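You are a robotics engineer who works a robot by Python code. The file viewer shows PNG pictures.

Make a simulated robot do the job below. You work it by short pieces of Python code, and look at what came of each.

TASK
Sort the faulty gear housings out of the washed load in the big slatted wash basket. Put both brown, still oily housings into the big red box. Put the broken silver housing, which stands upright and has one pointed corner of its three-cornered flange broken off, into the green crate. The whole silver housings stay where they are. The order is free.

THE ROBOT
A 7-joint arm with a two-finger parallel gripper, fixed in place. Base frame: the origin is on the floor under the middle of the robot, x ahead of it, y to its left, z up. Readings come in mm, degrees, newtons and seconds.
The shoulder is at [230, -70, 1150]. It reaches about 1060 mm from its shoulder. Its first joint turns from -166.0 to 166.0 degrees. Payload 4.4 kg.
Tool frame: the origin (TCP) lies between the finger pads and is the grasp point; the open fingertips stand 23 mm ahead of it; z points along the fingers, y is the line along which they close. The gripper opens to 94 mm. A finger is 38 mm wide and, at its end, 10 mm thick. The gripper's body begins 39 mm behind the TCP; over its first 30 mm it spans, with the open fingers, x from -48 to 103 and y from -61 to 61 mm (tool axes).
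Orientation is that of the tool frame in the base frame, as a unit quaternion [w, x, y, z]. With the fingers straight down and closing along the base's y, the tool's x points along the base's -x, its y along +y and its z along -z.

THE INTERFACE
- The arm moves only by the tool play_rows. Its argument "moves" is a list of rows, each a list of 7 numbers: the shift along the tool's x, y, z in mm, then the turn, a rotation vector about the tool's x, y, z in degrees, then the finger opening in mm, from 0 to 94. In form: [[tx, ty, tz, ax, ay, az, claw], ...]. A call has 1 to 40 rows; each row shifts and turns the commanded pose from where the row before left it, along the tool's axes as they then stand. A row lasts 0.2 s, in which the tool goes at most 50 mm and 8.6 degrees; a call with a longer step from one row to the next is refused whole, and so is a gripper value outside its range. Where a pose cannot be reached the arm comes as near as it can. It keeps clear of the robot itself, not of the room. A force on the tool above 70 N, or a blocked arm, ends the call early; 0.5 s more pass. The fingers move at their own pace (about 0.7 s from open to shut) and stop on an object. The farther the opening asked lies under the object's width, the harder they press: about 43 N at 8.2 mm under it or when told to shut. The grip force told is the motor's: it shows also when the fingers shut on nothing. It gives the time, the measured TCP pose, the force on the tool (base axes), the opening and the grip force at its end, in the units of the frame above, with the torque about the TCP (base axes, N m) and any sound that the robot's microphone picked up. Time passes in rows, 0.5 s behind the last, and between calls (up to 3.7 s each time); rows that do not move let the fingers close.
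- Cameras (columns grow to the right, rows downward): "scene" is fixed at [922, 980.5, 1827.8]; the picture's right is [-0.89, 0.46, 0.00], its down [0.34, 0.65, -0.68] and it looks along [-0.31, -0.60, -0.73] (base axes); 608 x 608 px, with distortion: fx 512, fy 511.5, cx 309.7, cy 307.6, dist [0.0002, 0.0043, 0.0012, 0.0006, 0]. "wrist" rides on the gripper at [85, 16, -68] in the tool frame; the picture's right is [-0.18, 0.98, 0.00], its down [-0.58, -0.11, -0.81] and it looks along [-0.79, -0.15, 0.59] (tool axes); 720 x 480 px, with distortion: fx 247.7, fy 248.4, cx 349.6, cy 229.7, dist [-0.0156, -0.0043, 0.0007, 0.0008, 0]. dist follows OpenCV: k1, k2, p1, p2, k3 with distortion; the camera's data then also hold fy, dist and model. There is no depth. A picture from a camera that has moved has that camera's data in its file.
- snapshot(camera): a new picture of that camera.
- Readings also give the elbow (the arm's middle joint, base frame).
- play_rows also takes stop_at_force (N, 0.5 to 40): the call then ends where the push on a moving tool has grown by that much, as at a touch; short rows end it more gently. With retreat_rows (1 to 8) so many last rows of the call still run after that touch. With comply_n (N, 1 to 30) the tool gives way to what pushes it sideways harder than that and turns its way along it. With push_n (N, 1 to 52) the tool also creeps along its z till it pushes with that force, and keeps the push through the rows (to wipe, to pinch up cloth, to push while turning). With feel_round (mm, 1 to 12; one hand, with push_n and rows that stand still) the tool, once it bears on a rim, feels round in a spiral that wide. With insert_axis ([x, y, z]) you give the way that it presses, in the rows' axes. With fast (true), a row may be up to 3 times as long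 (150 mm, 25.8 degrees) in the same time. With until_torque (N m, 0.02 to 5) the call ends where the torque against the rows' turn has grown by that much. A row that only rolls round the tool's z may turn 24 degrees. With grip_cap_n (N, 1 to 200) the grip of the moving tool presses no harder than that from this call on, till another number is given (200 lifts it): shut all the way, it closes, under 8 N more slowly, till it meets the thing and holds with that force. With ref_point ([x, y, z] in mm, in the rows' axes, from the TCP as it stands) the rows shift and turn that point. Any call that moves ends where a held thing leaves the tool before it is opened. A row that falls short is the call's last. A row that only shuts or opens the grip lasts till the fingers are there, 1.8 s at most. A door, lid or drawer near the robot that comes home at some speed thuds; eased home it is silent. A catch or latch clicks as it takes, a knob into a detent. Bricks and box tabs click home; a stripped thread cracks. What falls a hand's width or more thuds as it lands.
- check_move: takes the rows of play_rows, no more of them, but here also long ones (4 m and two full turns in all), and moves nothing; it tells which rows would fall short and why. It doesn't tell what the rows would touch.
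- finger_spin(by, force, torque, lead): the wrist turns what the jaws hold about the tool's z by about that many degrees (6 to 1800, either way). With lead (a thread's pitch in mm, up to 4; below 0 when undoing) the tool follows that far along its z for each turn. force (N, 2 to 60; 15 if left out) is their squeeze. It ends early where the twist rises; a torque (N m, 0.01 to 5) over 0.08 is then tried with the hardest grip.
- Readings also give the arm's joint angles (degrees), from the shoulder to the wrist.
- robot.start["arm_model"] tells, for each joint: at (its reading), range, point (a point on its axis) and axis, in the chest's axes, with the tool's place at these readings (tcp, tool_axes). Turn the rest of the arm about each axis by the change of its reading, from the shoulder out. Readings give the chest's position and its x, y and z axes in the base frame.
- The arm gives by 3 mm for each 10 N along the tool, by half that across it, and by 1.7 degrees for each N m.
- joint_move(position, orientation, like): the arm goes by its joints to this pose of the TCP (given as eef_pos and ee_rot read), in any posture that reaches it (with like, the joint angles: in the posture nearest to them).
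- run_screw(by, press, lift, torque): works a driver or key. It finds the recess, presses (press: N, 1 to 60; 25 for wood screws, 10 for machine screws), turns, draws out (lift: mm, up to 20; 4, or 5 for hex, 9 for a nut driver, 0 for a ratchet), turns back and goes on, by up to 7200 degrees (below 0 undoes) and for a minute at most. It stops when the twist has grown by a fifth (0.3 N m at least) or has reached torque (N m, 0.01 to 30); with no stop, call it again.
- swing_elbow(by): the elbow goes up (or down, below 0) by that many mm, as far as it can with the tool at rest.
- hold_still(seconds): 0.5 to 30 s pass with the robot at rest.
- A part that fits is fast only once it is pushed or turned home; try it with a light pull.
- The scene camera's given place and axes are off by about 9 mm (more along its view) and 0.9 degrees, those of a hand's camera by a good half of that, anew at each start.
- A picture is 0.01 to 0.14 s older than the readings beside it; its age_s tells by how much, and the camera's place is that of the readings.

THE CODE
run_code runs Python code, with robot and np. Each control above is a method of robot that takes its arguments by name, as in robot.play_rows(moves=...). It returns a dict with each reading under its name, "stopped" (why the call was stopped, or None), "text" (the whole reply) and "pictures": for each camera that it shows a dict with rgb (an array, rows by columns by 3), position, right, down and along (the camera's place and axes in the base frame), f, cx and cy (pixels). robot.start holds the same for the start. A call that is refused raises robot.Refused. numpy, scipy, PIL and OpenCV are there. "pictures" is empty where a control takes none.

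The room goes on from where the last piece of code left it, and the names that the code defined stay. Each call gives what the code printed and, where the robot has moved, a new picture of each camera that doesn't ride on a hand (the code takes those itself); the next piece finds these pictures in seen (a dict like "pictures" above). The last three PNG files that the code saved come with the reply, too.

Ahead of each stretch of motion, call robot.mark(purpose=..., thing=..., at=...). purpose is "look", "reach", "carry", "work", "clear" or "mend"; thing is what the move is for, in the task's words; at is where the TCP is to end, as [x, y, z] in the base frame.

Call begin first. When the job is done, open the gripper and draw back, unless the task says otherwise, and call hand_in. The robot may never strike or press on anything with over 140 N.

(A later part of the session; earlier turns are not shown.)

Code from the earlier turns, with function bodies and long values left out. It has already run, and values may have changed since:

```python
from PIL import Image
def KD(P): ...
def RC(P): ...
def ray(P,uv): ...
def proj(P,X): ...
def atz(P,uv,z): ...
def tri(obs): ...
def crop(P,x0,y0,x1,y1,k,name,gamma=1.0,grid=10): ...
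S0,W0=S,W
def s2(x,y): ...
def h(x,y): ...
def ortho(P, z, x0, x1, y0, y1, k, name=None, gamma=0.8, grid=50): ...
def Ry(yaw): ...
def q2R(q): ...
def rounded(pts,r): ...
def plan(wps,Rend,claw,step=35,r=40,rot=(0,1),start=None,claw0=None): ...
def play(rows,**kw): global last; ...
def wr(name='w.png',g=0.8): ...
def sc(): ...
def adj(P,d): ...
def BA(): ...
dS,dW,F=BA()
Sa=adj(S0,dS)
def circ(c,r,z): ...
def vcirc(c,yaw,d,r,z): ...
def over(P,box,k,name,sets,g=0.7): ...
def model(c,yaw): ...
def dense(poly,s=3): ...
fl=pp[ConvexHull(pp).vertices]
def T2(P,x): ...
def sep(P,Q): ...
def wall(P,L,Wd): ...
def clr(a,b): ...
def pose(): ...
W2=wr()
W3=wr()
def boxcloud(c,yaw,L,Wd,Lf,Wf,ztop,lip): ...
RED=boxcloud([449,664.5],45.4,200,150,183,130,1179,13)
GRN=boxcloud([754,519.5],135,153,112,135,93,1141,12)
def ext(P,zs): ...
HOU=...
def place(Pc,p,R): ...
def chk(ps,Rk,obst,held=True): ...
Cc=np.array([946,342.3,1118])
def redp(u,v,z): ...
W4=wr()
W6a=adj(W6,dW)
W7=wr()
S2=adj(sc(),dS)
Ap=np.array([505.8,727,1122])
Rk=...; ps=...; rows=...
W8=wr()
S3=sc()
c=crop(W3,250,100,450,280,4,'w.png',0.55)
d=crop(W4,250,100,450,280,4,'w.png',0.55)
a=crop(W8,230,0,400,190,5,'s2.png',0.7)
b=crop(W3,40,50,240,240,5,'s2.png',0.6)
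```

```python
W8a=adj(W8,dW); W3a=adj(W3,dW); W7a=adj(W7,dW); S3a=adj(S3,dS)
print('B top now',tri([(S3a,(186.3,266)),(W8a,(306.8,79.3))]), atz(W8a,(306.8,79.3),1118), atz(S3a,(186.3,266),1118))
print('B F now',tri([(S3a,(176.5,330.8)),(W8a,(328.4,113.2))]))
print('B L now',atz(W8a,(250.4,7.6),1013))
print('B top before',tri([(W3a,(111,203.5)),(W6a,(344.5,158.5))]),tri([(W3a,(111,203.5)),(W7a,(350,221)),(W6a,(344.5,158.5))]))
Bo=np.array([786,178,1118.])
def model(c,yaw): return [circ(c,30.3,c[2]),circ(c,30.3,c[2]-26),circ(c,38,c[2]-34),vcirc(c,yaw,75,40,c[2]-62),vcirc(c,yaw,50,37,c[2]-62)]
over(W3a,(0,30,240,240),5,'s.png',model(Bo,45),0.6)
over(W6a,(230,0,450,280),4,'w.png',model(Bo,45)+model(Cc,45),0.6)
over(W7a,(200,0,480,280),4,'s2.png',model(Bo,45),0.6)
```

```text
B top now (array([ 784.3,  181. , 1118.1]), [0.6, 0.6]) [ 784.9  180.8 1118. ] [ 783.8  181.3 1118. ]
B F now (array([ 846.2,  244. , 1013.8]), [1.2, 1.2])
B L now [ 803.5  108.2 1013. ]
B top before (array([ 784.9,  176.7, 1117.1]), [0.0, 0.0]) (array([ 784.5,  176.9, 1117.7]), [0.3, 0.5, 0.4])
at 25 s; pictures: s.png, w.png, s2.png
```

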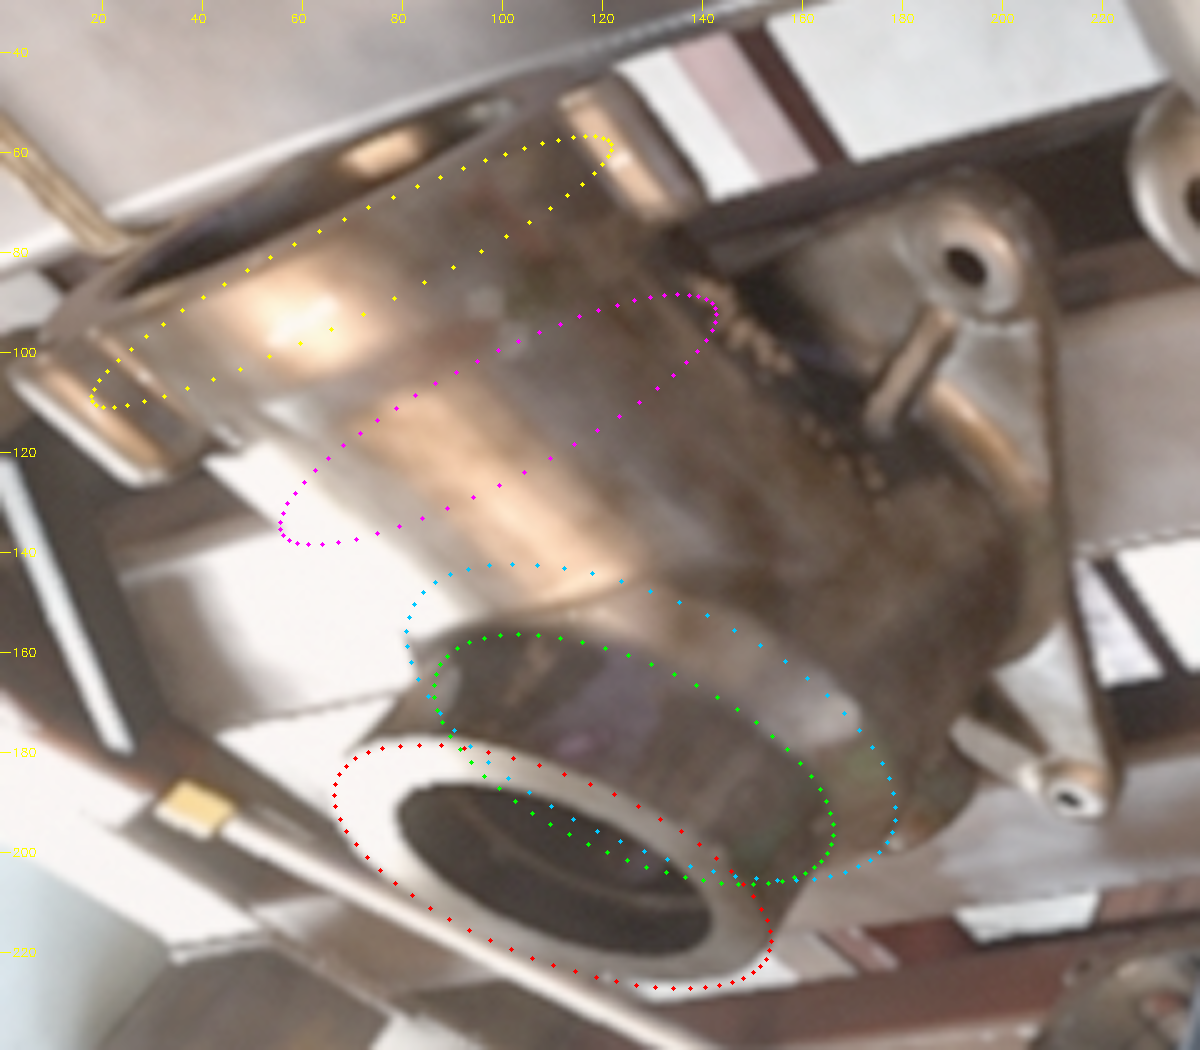

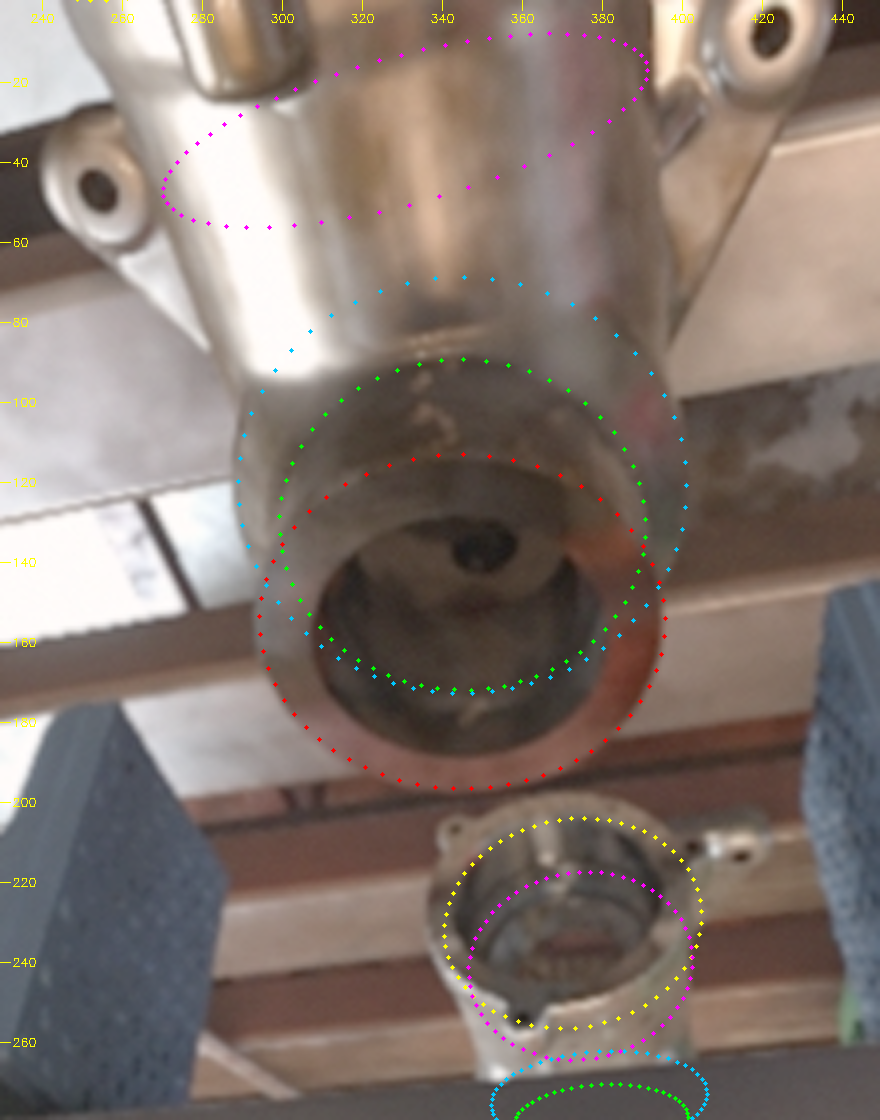

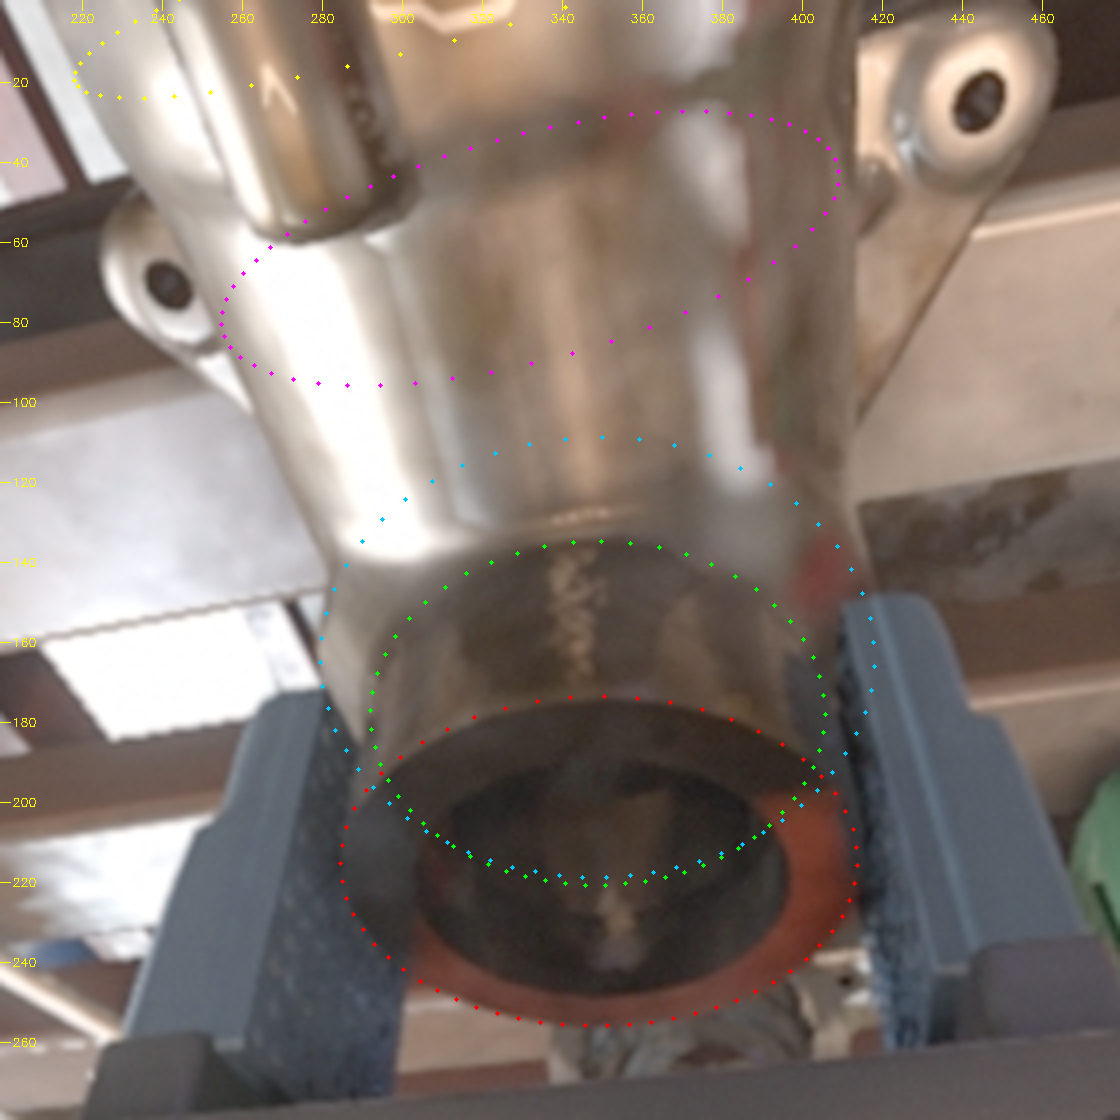

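```python
Bc=np.array([784.5,181,1118.]); g=Bc[:2]-7*np.array([.707,.707])
rows,ps,Rk=plan([np.r_[g,1190],np.r_[g,1122]],Ry(45.3),94,step=30,r=40)
print(ps)
robot.mark(purpose='mend',thing='second brown oily housing, gripped anew after it slipped',at=[float(g[0]),float(g[1]),1084])
play(rows)
print(pose()[0],g)
W9=wr(); W9a=adj(W9,dW)
over(W9a,(200,0,500,280),4,'w.png',model(Bc,45),0.6)
```

```text
[[ 755.5  206.9 1290.6]
 [ 757.7  204.  1281.2]
 [ 762.9  197.3 1259.4]
 [ 769.   189.6 1234.1]
 [ 774.5  182.5 1208.5]
 [ 778.1  177.9 1182. ]
 [ 779.5  176.1 1155. ]
 [ 779.6  176.1 1131.9]
 [ 779.6  176.1 1122. ]]
time: 26.6
eef_pos: [779.4, 176.4, 1119.1]
ee_rot: [-0.002, -0.384, 0.923, 0.0]
ft_force: [-0.3, 0.4, 0.2]
torque: [0.06, -0.01, 0.0]
width: 94.3
grasp_force: 0.0
joint angles: [-24.9, 28.8, -0.9, 102.2, 0.5, 49.2, -21.5]
elbow: [468.5, 40.7, 1540.6]
joints allow a turn about the tool's z of: [240.0, -200.0]
chest position: [231.5, 0.6, 1149.5]
chest axes: [[1.0, -0.0001, -0.0014], [0.0001, 1.0, -0.0002], [0.0014, 0.0002, 1.0]]
[ 778.7  176.  1121.5] [779.6 176.1]
at 27 s; pictures: scene, w.png
```

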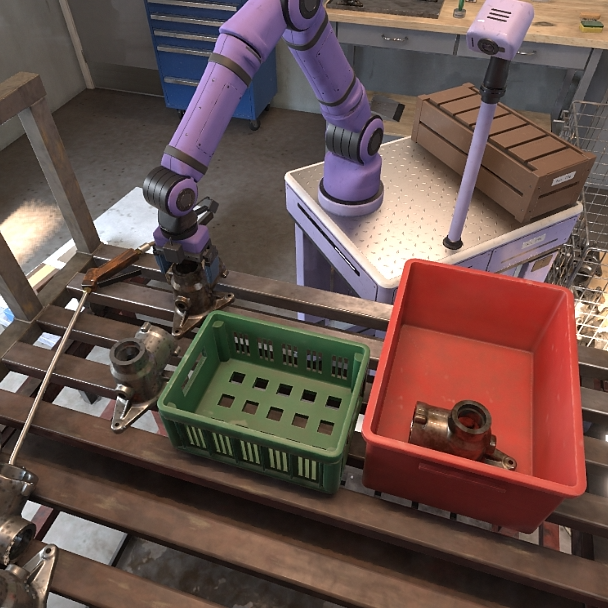

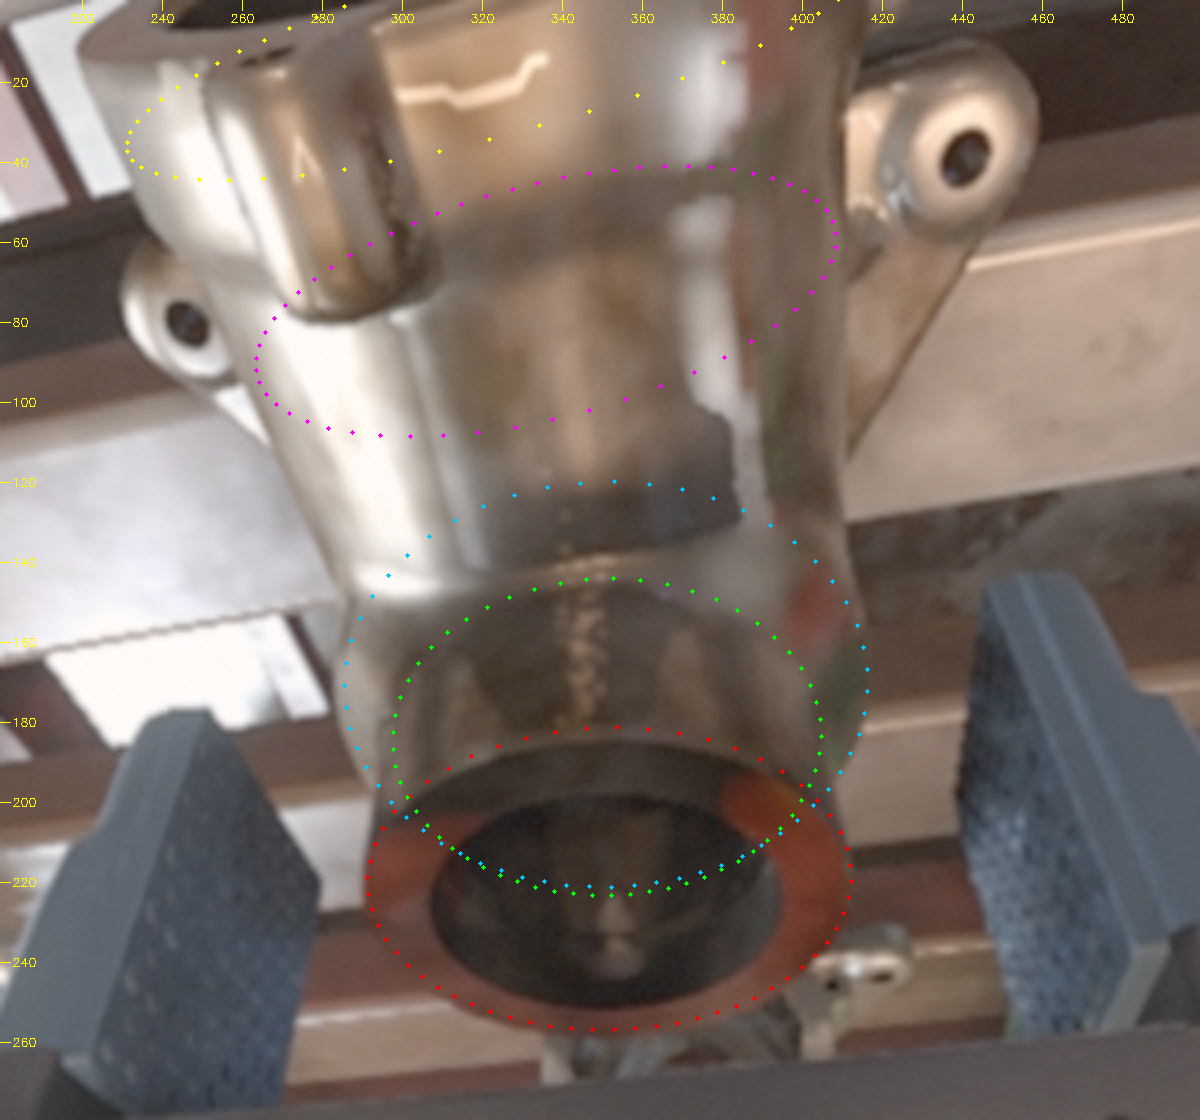

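```python
r=play([[0,0,d,0,0,0,94] for d in (10,12,10,6)],stop_at_force=8)
if not r['stopped']:
    play([[0,0,0,0,0,0,0],[0,0,0,0,0,0,0]])
    print(pose()[0]); W10=wr('s.png')
    robot.mark(purpose='carry',thing='second brown oily housing to the big red box',at=[float(x) for x in redp(-88,-5,1088)])
    play([[0,0,-d,0,0,0,0] for d in (2,4,5,4)])
    print(pose()[0]); W11=wr()
```

```text
time: 28.6
eef_pos: [779.2, 176.7, 1084.1]
ee_rot: [-0.002, -0.385, 0.923, 0.0]
ft_force: [-0.5, -0.3, -0.2]
torque: [0.01, -0.03, -0.01]
width: 94.3
grasp_force: 0.1
joint angles: [-24.6, 31.5, -0.7, 103.5, 0.4, 45.2, -21.5]
elbow: [484.9, 45.3, 1524.9]
joints allow a turn about the tool's z of: [240.0, -200.0]
chest position: [231.5, 0.6, 1149.5]
chest axes: [[1.0, 0.0, -0.0014], [0.0, 1.0, -0.0002], [0.0014, 0.0002, 1.0]]
time: 29.4
eef_pos: [778.9, 176.4, 1084.1]
ee_rot: [-0.001, -0.384, 0.923, -0.003]
ft_force: [-0.6, -2.1, 0.6]
mean force: [-0.47, -0.53, -0.1]
torque: [0.02, -0.1, -0.03]
width: 79.9
grasp_force: 42.9
joint angles: [-24.8, 31.4, -0.9, 103.7, 0.2, 44.9, -21.3]
elbow: [481.9, 45.8, 1524.5]
joints allow a turn about the tool's z of: [240.0, -200.0]
chest position: [231.4, 0.5, 1149.5]
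chest axes: [[1.0, 0.0, -0.0013], [0.0, 1.0, -0.0001], [0.0013, 0.0001, 1.0]]
[ 779.2  174.6 1086. ]
time: 30.7
eef_pos: [778.9, 176.1, 1098.1]
ee_rot: [-0.001, -0.385, 0.923, -0.003]
ft_force: [-0.5, -0.6, -12.2]
torque: [0.01, 0.01, 0.0]
width: 79.9
grasp_force: 42.2
joint angles: [-24.8, 30.3, -0.8, 103.3, 0.1, 46.4, -21.2]
elbow: [474.5, 39.5, 1533.6]
joints allow a turn about the tool's z of: [240.0, -200.0]
chest position: [231.8, 0.7, 1149.4]
chest axes: [[1.0, 0.0, -0.0017], [0.0, 1.0, -0.0002], [0.0017, 0.0002, 1.0]]
[ 779.3  174.9 1099.1]
at 31 s; pictures: scene, s.png, w.png
```

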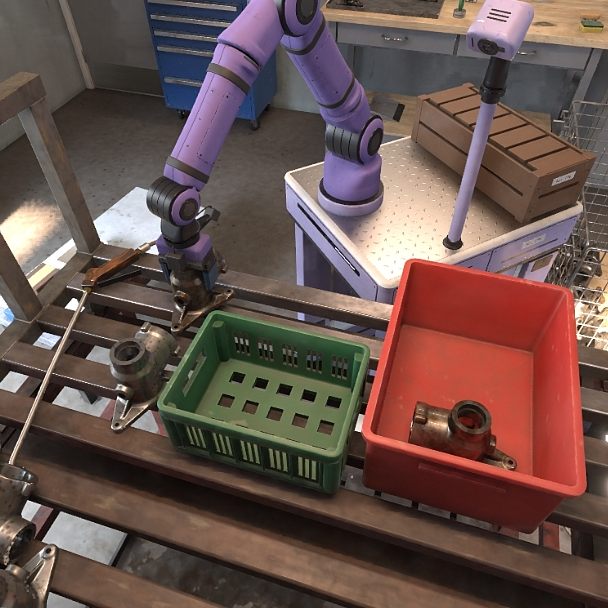

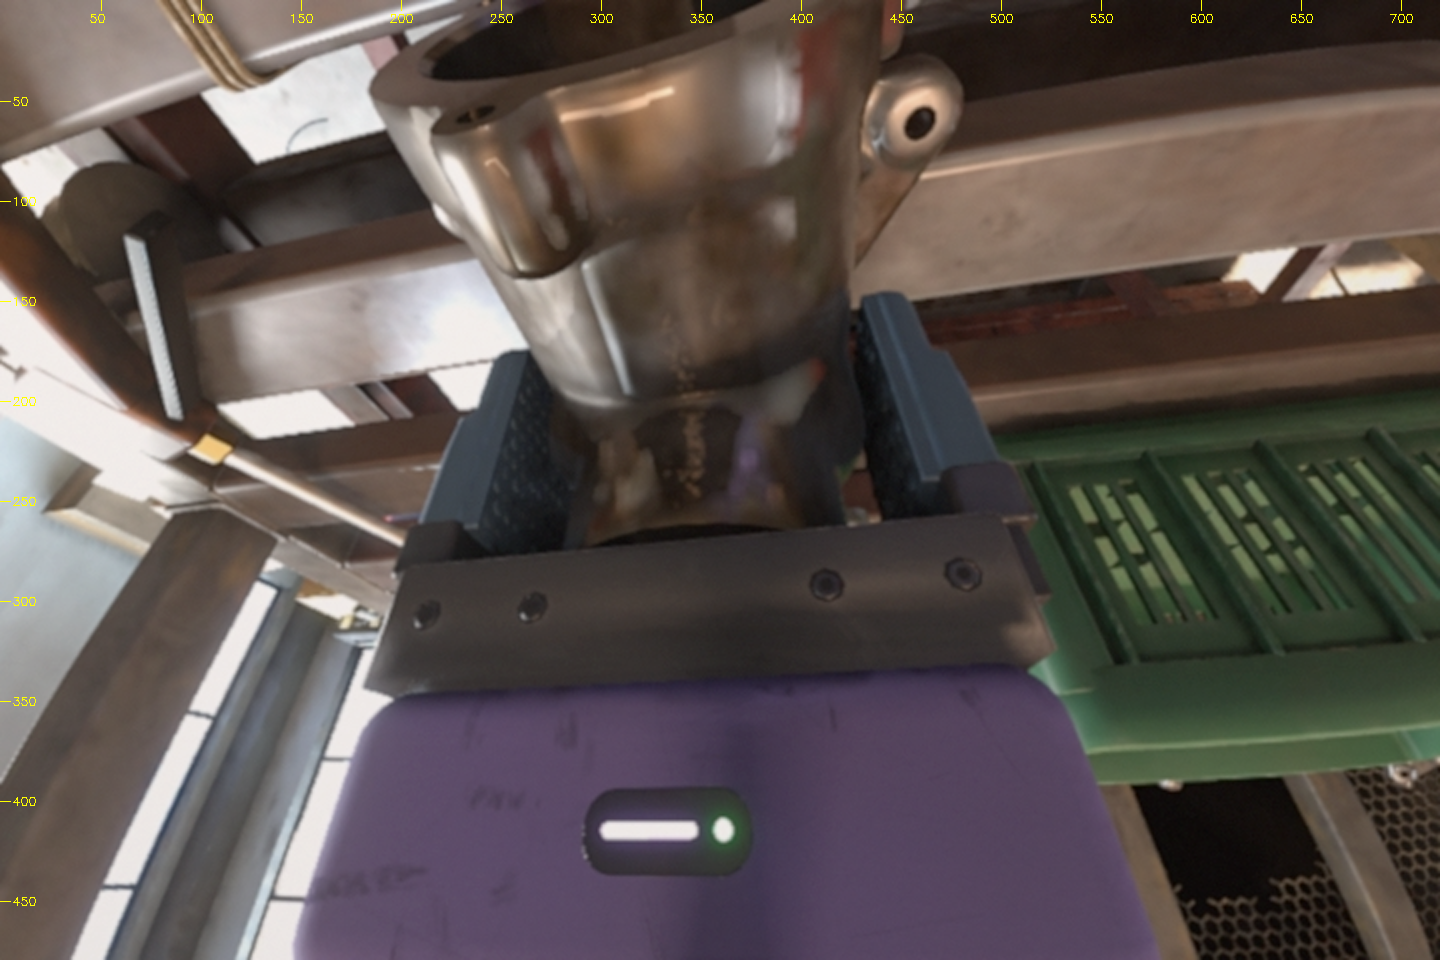

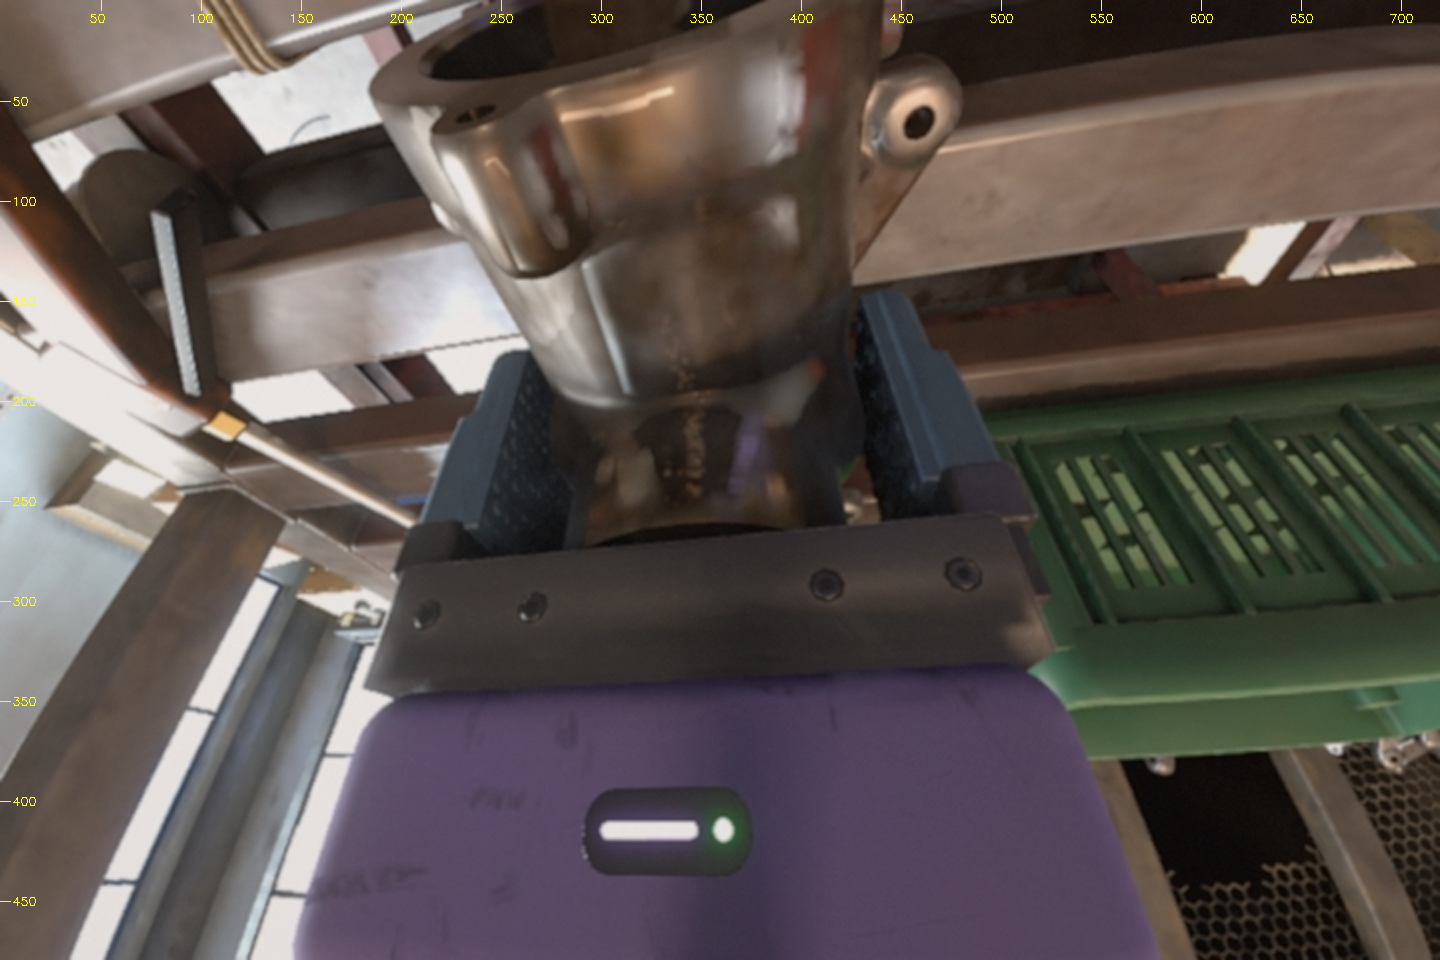

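```python
for z in (1190,1200,1210): print(Ry(135.4).inv().apply(atz(Sa,(407,363),z)-[505.8,727,1123]))
bar=np.array([[-84,-50],[0,-42],[0,42],[-84,50.]])
hand=np.array([[48,-63],[48,63],[-115,63],[-115,-63.]])
HOU0=np.vstack([ext(fl,[-118,-106]),ext(bar,[-100,-80,-60,-40,-15]),circ((0,0),31,0),circ((0,0),39,-34),circ((0,0),39,-70)])
HAND=np.vstack([ext(hand,[39,55,70,90,110])]+[ext(np.array([[-19,s*40],[19,s*40],[19,s*60],[-19,s*60.]]),[-23,-10,0,20]) for s in(-1,1)])
HOU=HOU0+[7,0,34]
print('A',atz(S3a,(470.7,416.2),1122),atz(S3a,(509.8,461.6),1017))
Ap=np.array([503,726,1122.])
rows,ps,Rk=plan([[776,172,1256],[600,420,1296],redp(-89,2,1298),redp(-89,2,1108)],Ry(135.4),0,step=30,r=[70,60,55],rot=(0.18,0.76))
chk(ps,Rk,dict(red=RED,grn=GRN,A=place(HOU0,Ap,Ry(135.4)),C=place(HOU0,Cc,Ry(45))))
print(len(rows),robot.check_move(moves=rows)['text'])
```

```text
[111.2  24.4 -67. ]
[111.3  16.6 -77. ]
[111.5   8.9 -87. ]
A [ 501.7  725.8 1122. ] [ 437.9  786.9 1017. ]
[ 779.2  174.8 1104.5] {'red': 366, 'grn': 80, 'A': 449, 'C': 46} reach 615
[ 779.   174.6 1113. ] {'red': 366, 'grn': 80, 'A': 450, 'C': 46} reach 617
[ 778.7  174.4 1124.8] {'red': 366, 'grn': 82, 'A': 451, 'C': 46} reach 620
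[ 778.4  174.1 1139.9] {'red': 365, 'grn': 85, 'A': 452, 'C': 46} reach 623
[ 778.   173.8 1158.1] {'red': 360, 'grn': 92, 'A': 455, 'C': 47} reach 628
[ 777.6  173.4 1179.6] {'red': 357, 'grn': 95, 'A': 459, 'C': 47} reach 634
[ 776.3  174.1 1204.3] {'red': 352, 'grn': 93, 'A': 459, 'C': 48} reach 641
[ 770.7  180.8 1230.6] {'red': 343, 'grn': 85, 'A': 452, 'C': 54} reach 649
[ 758.5  197.1 1252.1] {'red': 323, 'grn': 71, 'A': 436, 'C': 69} reach 655
[ 742.3  219.5 1263.1] {'red': 299, 'grn': 49, 'A': 415, 'C': 81} reach 656
[ 725.2  243.6 1267.5] {'red': 273, 'grn': 42, 'A': 388, 'C': 91} reach 656
[ 708.1  267.7 1271.4] {'red': 248, 'grn': 44, 'A': 356, 'C': 108} reach 657
[ 690.9  291.9 1275.3] {'red': 224, 'grn': 48, 'A': 322, 'C': 127} reach 659
[ 673.8  316.  1279.2] {'red': 200, 'grn': 51, 'A': 288, 'C': 143} reach 663
[ 656.7  340.2 1283.1] {'red': 165, 'grn': 55, 'A': 255, 'C': 155} reach 668
[ 639.5  364.3 1287. ] {'red': 130, 'grn': 59, 'A': 223, 'C': 164} reach 674
[ 622.   388.2 1290.7] {'red': 96, 'grn': 63, 'A': 194, 'C': 178} reach 682
[ 603.   411.1 1293.5] {'red': 64, 'grn': 66, 'A': 167, 'C': 196} reach 688
[ 582.6  432.8 1295.4] {'red': 38, 'grn': 69, 'A': 145, 'C': 219} reach 694
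[ 560.8  453.2 1296.3] {'red': 33, 'grn': 71, 'A': 129, 'C': 245} reach 698
[ 538.   472.6 1296.6] {'red': 33, 'grn': 73, 'A': 121, 'C': 272} reach 703
[ 515.3  492.  1296.8] {'red': 34, 'grn': 74, 'A': 120, 'C': 298} reach 709
[ 492.5  511.3 1297. ] {'red': 34, 'grn': 73, 'A': 123, 'C': 323} reach 715
[ 469.7  530.6 1297.2] {'red': 34, 'grn': 73, 'A': 123, 'C': 350} reach 723
[ 447.   550.  1297.4] {'red': 34, 'grn': 76, 'A': 119, 'C': 378} reach 733
[ 424.2  569.3 1297.5] {'red': 40, 'grn': 89, 'A': 114, 'C': 408} reach 743
[ 402.3  587.9 1290.7] {'red': 37, 'grn': 107, 'A': 110, 'C': 437} reach 751
[ 388.   600.  1268.2] {'red': 23, 'grn': 112, 'A': 91, 'C': 459} reach 749
[ 385.1  602.5 1238.8] {'red': 22, 'grn': 103, 'A': 69, 'C': 456} reach 740
[ 385.1  602.5 1211.2] {'red': 21, 'grn': 98, 'A': 53, 'C': 446} reach 730
[ 385.1  602.5 1186.7] {'red': 20, 'grn': 98, 'A': 49, 'C': 439} reach 723
[ 385.1  602.5 1165.5] {'red': 20, 'grn': 86, 'A': 49, 'C': 433} reach 717
[ 385.1  602.5 1147.6] {'red': 20, 'grn': 74, 'A': 49, 'C': 429} reach 712
[ 385.1  602.5 1132.8] {'red': 19, 'grn': 66, 'A': 38, 'C': 427} reach 708
[ 385.1  602.5 1121.3] {'red': 19, 'grn': 61, 'A': 29, 'C': 425} reach 706
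[ 385.1  602.5 1113.1] {'red': 19, 'grn': 59, 'A': 23, 'C': 424} reach 704
[ 385.1  602.5 1108. ] {'red': 19, 'grn': 59, 'A': 21, 'C': 423} reach 703
37 every row is in reach
at 31 s; pictures: scene
```

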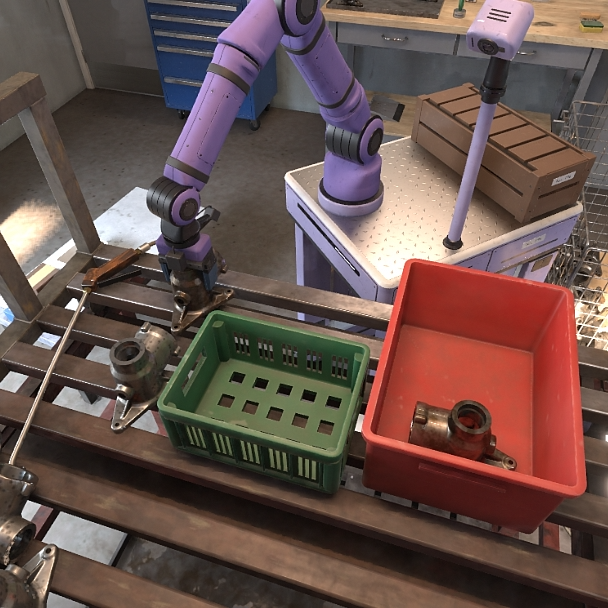

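```python
robot.mark(purpose='carry',thing='second brown oily housing to the big red box',at=[float(x) for x in redp(-89,2,1088)])
play(rows)
print(pose()[0])
W12=wr()
crop(sc(),350,240,600,540,4,'s.png',0.7,20)
```

```text
time: 39.0
eef_pos: [383.9, 602.0, 1107.7]
ee_rot: [-0.001, 0.925, -0.381, 0.001]
ft_force: [0.6, -0.6, -12.1]
torque: [0.01, 0.02, 0.0]
width: 79.9
grasp_force: 43.3
joint angles: [-62.3, 40.6, 23.0, 86.3, -17.9, 56.4, -45.0]
elbow: [370.7, 233.9, 1475.6]
joints allow a turn about the tool's z of: [140.0, -150.0]
chest position: [231.8, -0.1, 1150.3]
chest axes: [[1.0, 0.0, -0.0012], [0.0, 1.0, -0.0011], [0.0012, 0.0011, 1.0]]
[ 384.8  601.1 1108. ]
at 39 s; pictures: scene, w.png, s.png
```

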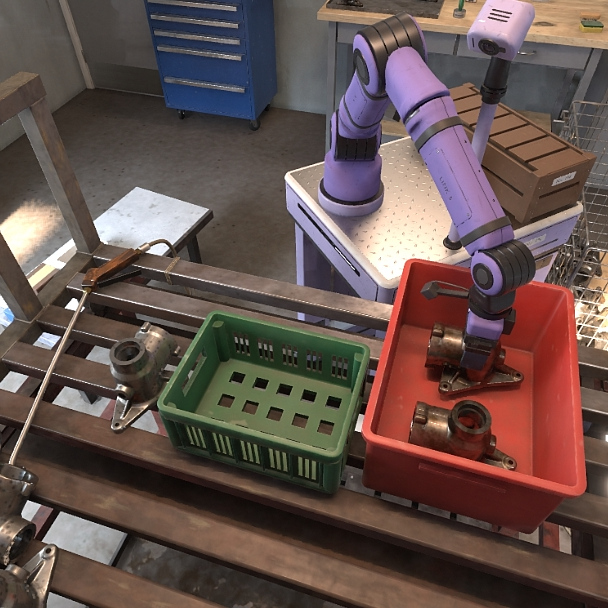

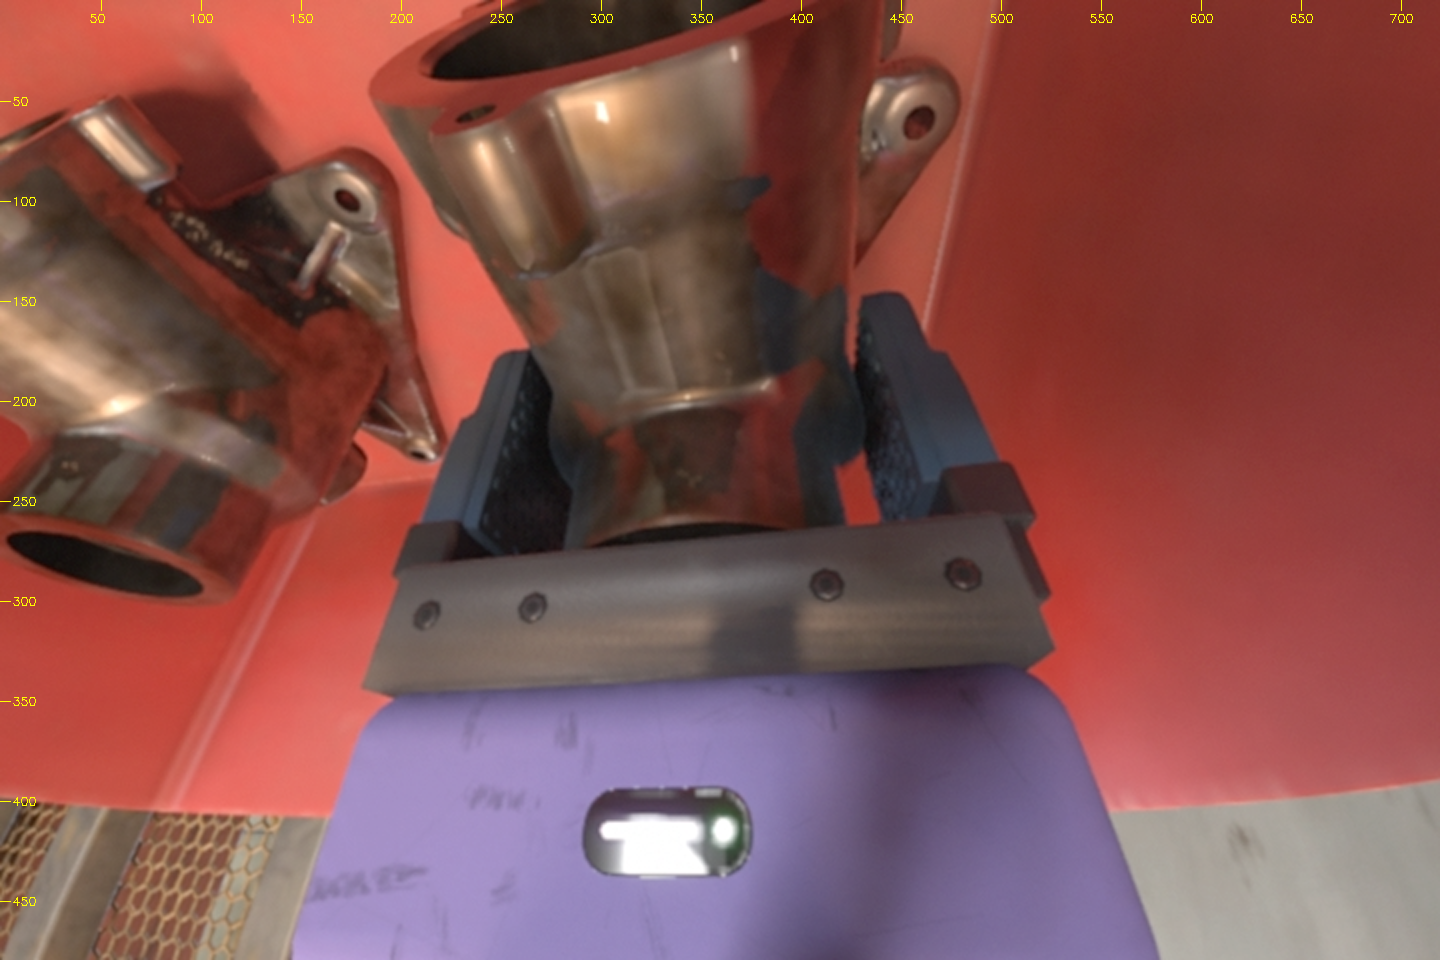

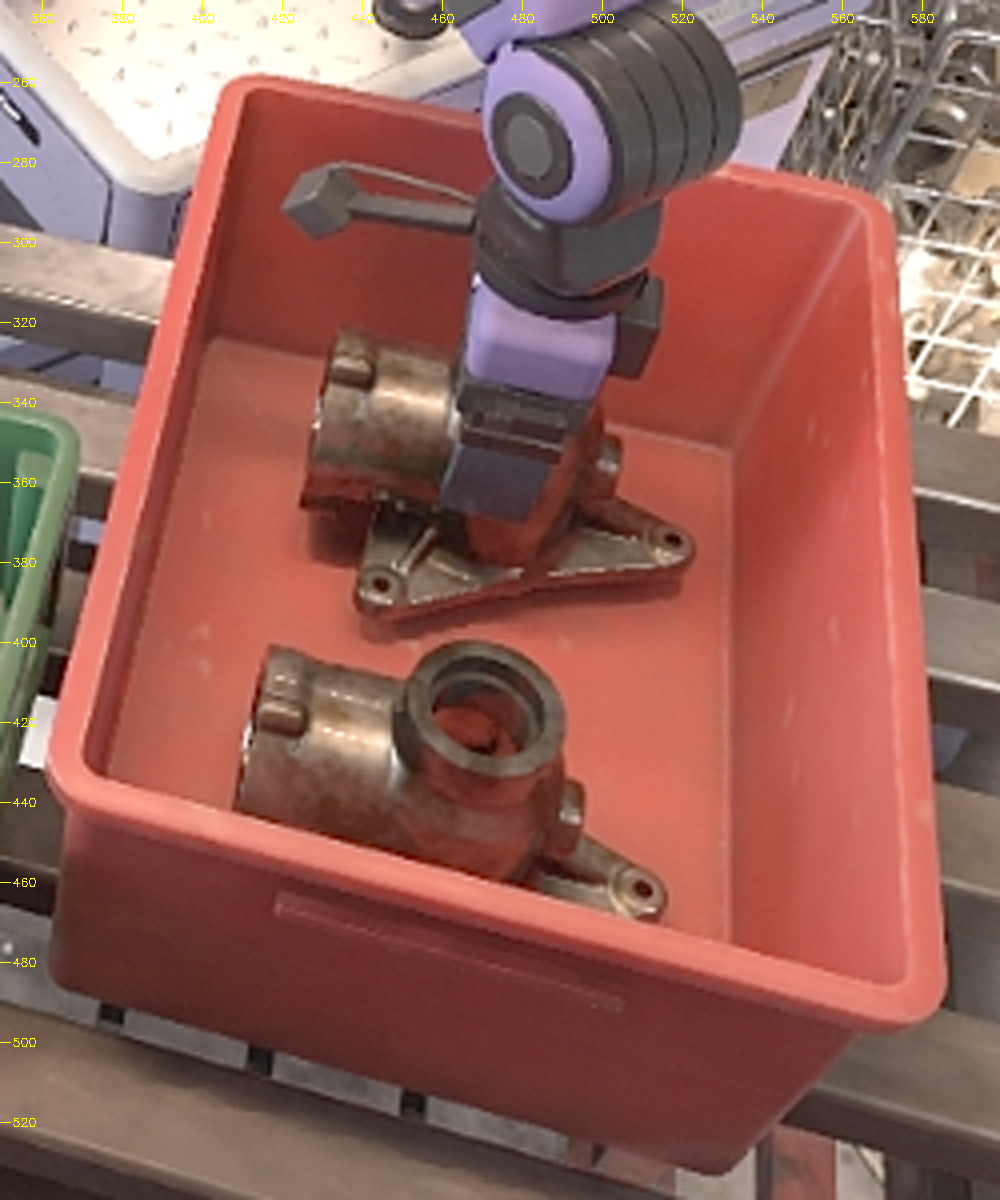

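```python
r=play([[0,0,5,0,0,0,0]]*3+[[0,0,3,0,0,0,0]]*5,stop_at_force=7)
z=pose()[0][2]; print(z)
if r['stopped'] and z<1092:
    robot.mark(purpose='clear',thing='second brown oily housing in the big red box',at=[385,602,1087])
    play([[0,0,2.5,0,0,0,0],[0,0,0,0,0,0,94]])
    W13=wr()
S4a=adj(sc(),dS)
print('C top',atz(S4a,(126.7,350.9),1118),'F',atz(S4a,(116.5,423.7),1013),'R',tri([(W6a,(414.6,213.3)),(W8a,(372.3,162.8))]),atz(W8a,(372.3,162.8),1013))
gC=Cc[:2]-7*np.array([.707,.707])
Bp=redp(-89,9,1122)
rows,ps,Rk=plan([redp(-89,2,1245),np.r_[gC+[-25,10],1235],np.r_[gC,1170]],Ry(45),94,step=48,r=[60,70],rot=(0.2,0.88))
chk(ps,Rk,dict(red=RED,grn=GRN,B=place(HOU0,Bp,Ry(135.4)),C=place(HOU0,Cc,Ry(45))),held=False)
print(len(rows),robot.check_move(moves=rows)['text'])
```

```text
time: 40.8
eef_pos: [385.2, 601.7, 1089.2]
ee_rot: [0.0, 0.925, -0.381, 0.001]
ft_force: [0.5, 0.3, -11.8]
torque: [-0.01, 0.01, -0.01]
width: 79.9
grasp_force: 42.5
joint angles: [-62.5, 41.9, 22.7, 86.8, -18.4, 54.9, -44.6]
elbow: [369.6, 241.8, 1471.0]
joints allow a turn about the tool's z of: [140.0, -150.0]
chest position: [231.8, -0.1, 1150.3]
chest axes: [[1.0, 0.0, -0.0012], [0.0, 1.0, -0.0011], [0.0012, 0.0011, 1.0]]
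stopped in row 6: the force on the tool changed by as much as was asked; the commanded pose now lies on the row's line, as far along as the tool got
1088.9579792852326
time: 41.8
eef_pos: [384.1, 601.7, 1087.7]
ee_rot: [0.0, 0.927, -0.376, 0.0]
ft_force: [0.0, 0.4, 1.2]
torque: [-0.03, 0.01, -0.04]
width: 93.8
grasp_force: 0.2
joint angles: [-62.4, 42.0, 22.8, 86.9, -18.6, 54.8, -45.0]
elbow: [372.3, 239.7, 1471.7]
joints allow a turn about the tool's z of: [140.0, -150.0]
chest position: [231.6, -0.4, 1150.4]
chest axes: [[1.0, 0.0, -0.001], [0.0, 1.0, -0.0009], [0.001, 0.0009, 1.0]]
C top [ 946.2  342.7 1118. ] F [1007.3  404.  1013. ] R (array([ 871.9,  353.4, 1015.6]), [0.9, 0.9]) [ 872.4  355.2 1013. ]
[ 386.   601.5 1095.6] {'red': 20, 'grn': 57, 'B': 1, 'C': 420} reach 700
[ 385.9  601.6 1111.8] {'red': 21, 'grn': 57, 'B': 1, 'C': 422} reach 703
[ 385.8  601.8 1135.3] {'red': 22, 'grn': 60, 'B': 3, 'C': 424} reach 708
[ 385.6  602.  1166.2] {'red': 23, 'grn': 72, 'B': 9, 'C': 428} reach 716
[ 387.1  601.4 1204.2] {'red': 38, 'grn': 96, 'B': 35, 'C': 435} reach 727
[ 408.2  591.4 1237.3] {'red': 43, 'grn': 123, 'B': 70, 'C': 432} reach 734
[ 445.2  573.6 1243.9] {'red': 62, 'grn': 112, 'B': 95, 'C': 394} reach 731
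[ 483.1  555.4 1243.2] {'red': 41, 'grn': 85, 'B': 102, 'C': 355} reach 727
[ 521.   537.2 1242.4] {'red': 40, 'grn': 78, 'B': 113, 'C': 320} reach 725
[ 558.9  519.  1241.7] {'red': 40, 'grn': 78, 'B': 118, 'C': 288} reach 726
[ 596.8  500.8 1241. ] {'red': 40, 'grn': 77, 'B': 132, 'C': 260} reach 729
[ 634.7  482.6 1240.3] {'red': 50, 'grn': 76, 'B': 153, 'C': 237} reach 735
[ 672.6  464.4 1239.6] {'red': 77, 'grn': 76, 'B': 180, 'C': 206} reach 743
[ 710.5  446.1 1238.9] {'red': 110, 'grn': 75, 'B': 213, 'C': 172} reach 754
[ 748.4  427.9 1238.2] {'red': 146, 'grn': 74, 'B': 249, 'C': 143} reach 766
[ 786.3  409.7 1237.4] {'red': 183, 'grn': 73, 'B': 288, 'C': 122} reach 781
[ 824.2  391.5 1236.7] {'red': 222, 'grn': 73, 'B': 329, 'C': 103} reach 797
[ 862.   373.3 1235.6] {'red': 262, 'grn': 72, 'B': 367, 'C': 95} reach 815
[ 895.   357.8 1226.6] {'red': 301, 'grn': 63, 'B': 403, 'C': 86} reach 830
[ 917.8  347.3 1209.6] {'red': 331, 'grn': 52, 'B': 431, 'C': 69} reach 839
[ 931.   341.5 1191.7] {'red': 351, 'grn': 47, 'B': 444, 'C': 51} reach 842
[ 937.9  338.6 1177.8] {'red': 362, 'grn': 46, 'B': 451, 'C': 37} reach 843
[ 941.1  337.4 1170. ] {'red': 366, 'grn': 47, 'B': 454, 'C': 30} reach 843
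23 every row is in reach
at 42 s; pictures: scene, w.png
```

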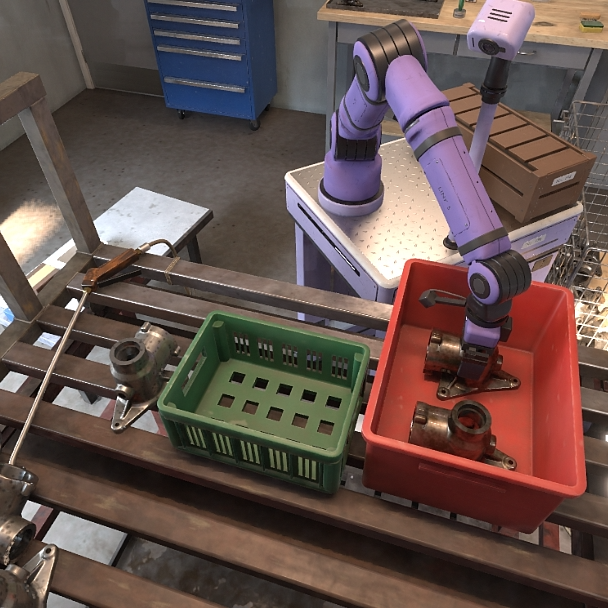

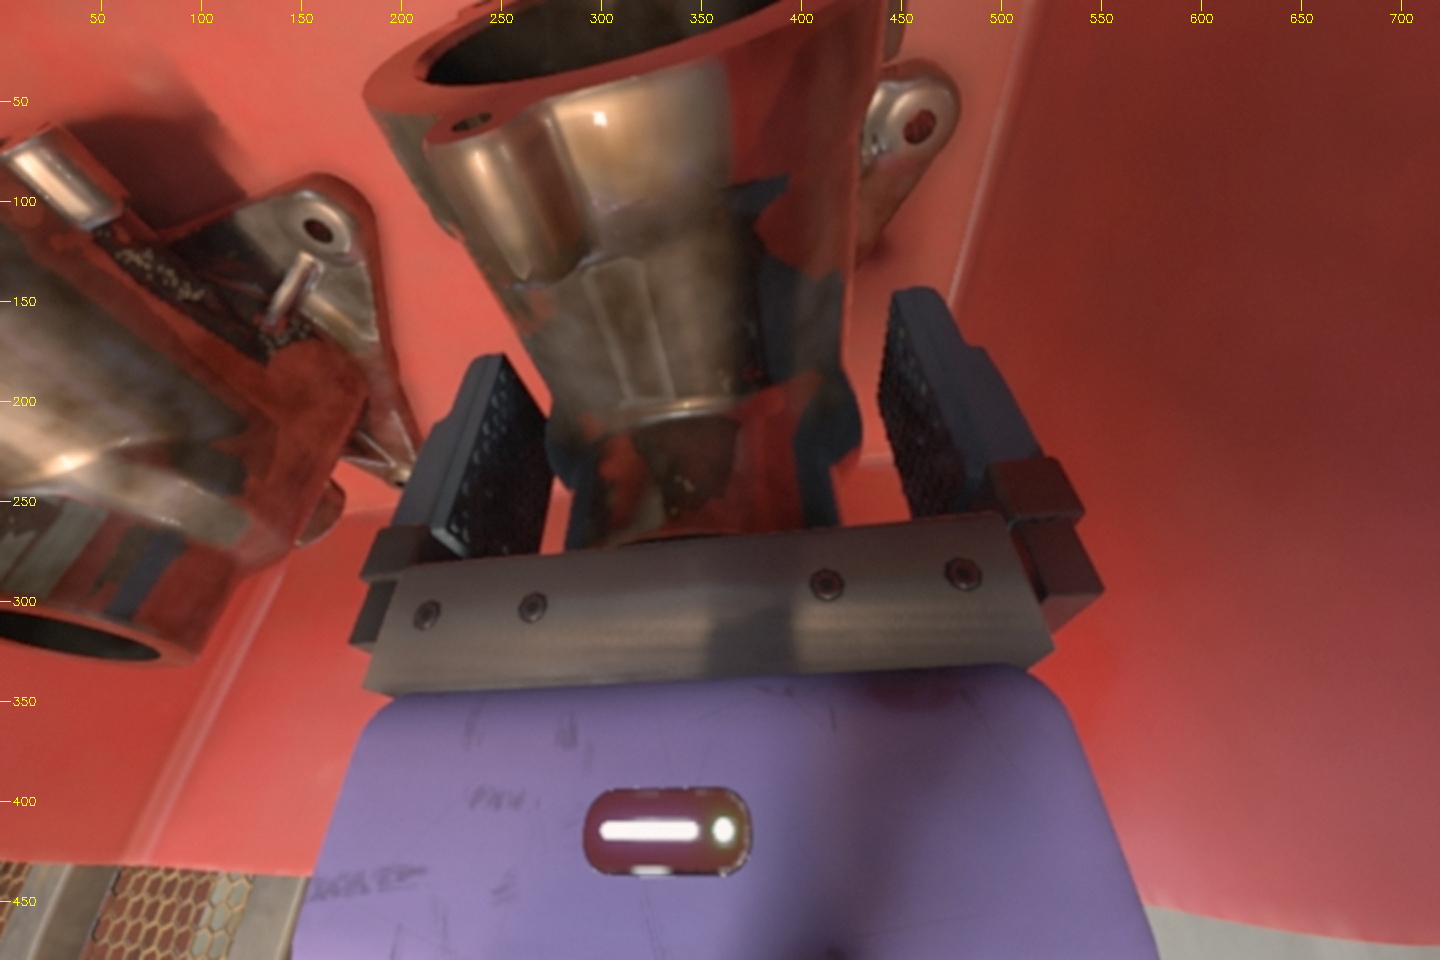

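```python
Cc=np.array([946,339.5,1118.]); gC=Cc[:2]-7*np.array([.707,.707])
rows,ps,Rk=plan([redp(-89,2,1245),np.r_[gC+[-25,10],1235],np.r_[gC,1160]],Ry(45),94,step=48,r=[60,70],rot=(0.2,0.88))
robot.mark(purpose='reach',thing='broken silver housing',at=[float(gC[0]),float(gC[1]),1160])
play(rows); print(pose()[0],gC)
W14=wr(); W14a=adj(W14,dW)
a=ortho(W14a,1118,886,1006,280,400,5,None,grid=20); b=ortho(W14a,1013,826,1066,220,460,2.5,None,grid=20)
Image.fromarray(np.hstack([a[:600],b[:600]])).save('s.png')
```

```text
time: 47.4
eef_pos: [938.3, 333.5, 1160.0]
ee_rot: [0.0, -0.381, 0.924, 0.003]
ft_force: [-0.4, 0.2, 0.3]
torque: [0.01, 0.03, -0.05]
width: 93.8
grasp_force: 0.1
joint angles: [-28.4, 53.8, 3.0, 49.3, -2.3, 76.9, -14.1]
elbow: [582.2, 120.4, 1390.1]
joints allow a turn about the tool's z of: [200.0, -170.0]
chest position: [231.5, -0.4, 1148.8]
chest axes: [[1.0, 0.0, -0.0016], [0.0, 1.0, -0.0004], [0.0016, 0.0004, 1.0]]
[ 939.4  332.4 1161.1] [941.1 334.6]
at 47 s; pictures: scene, w.png, s.png
```

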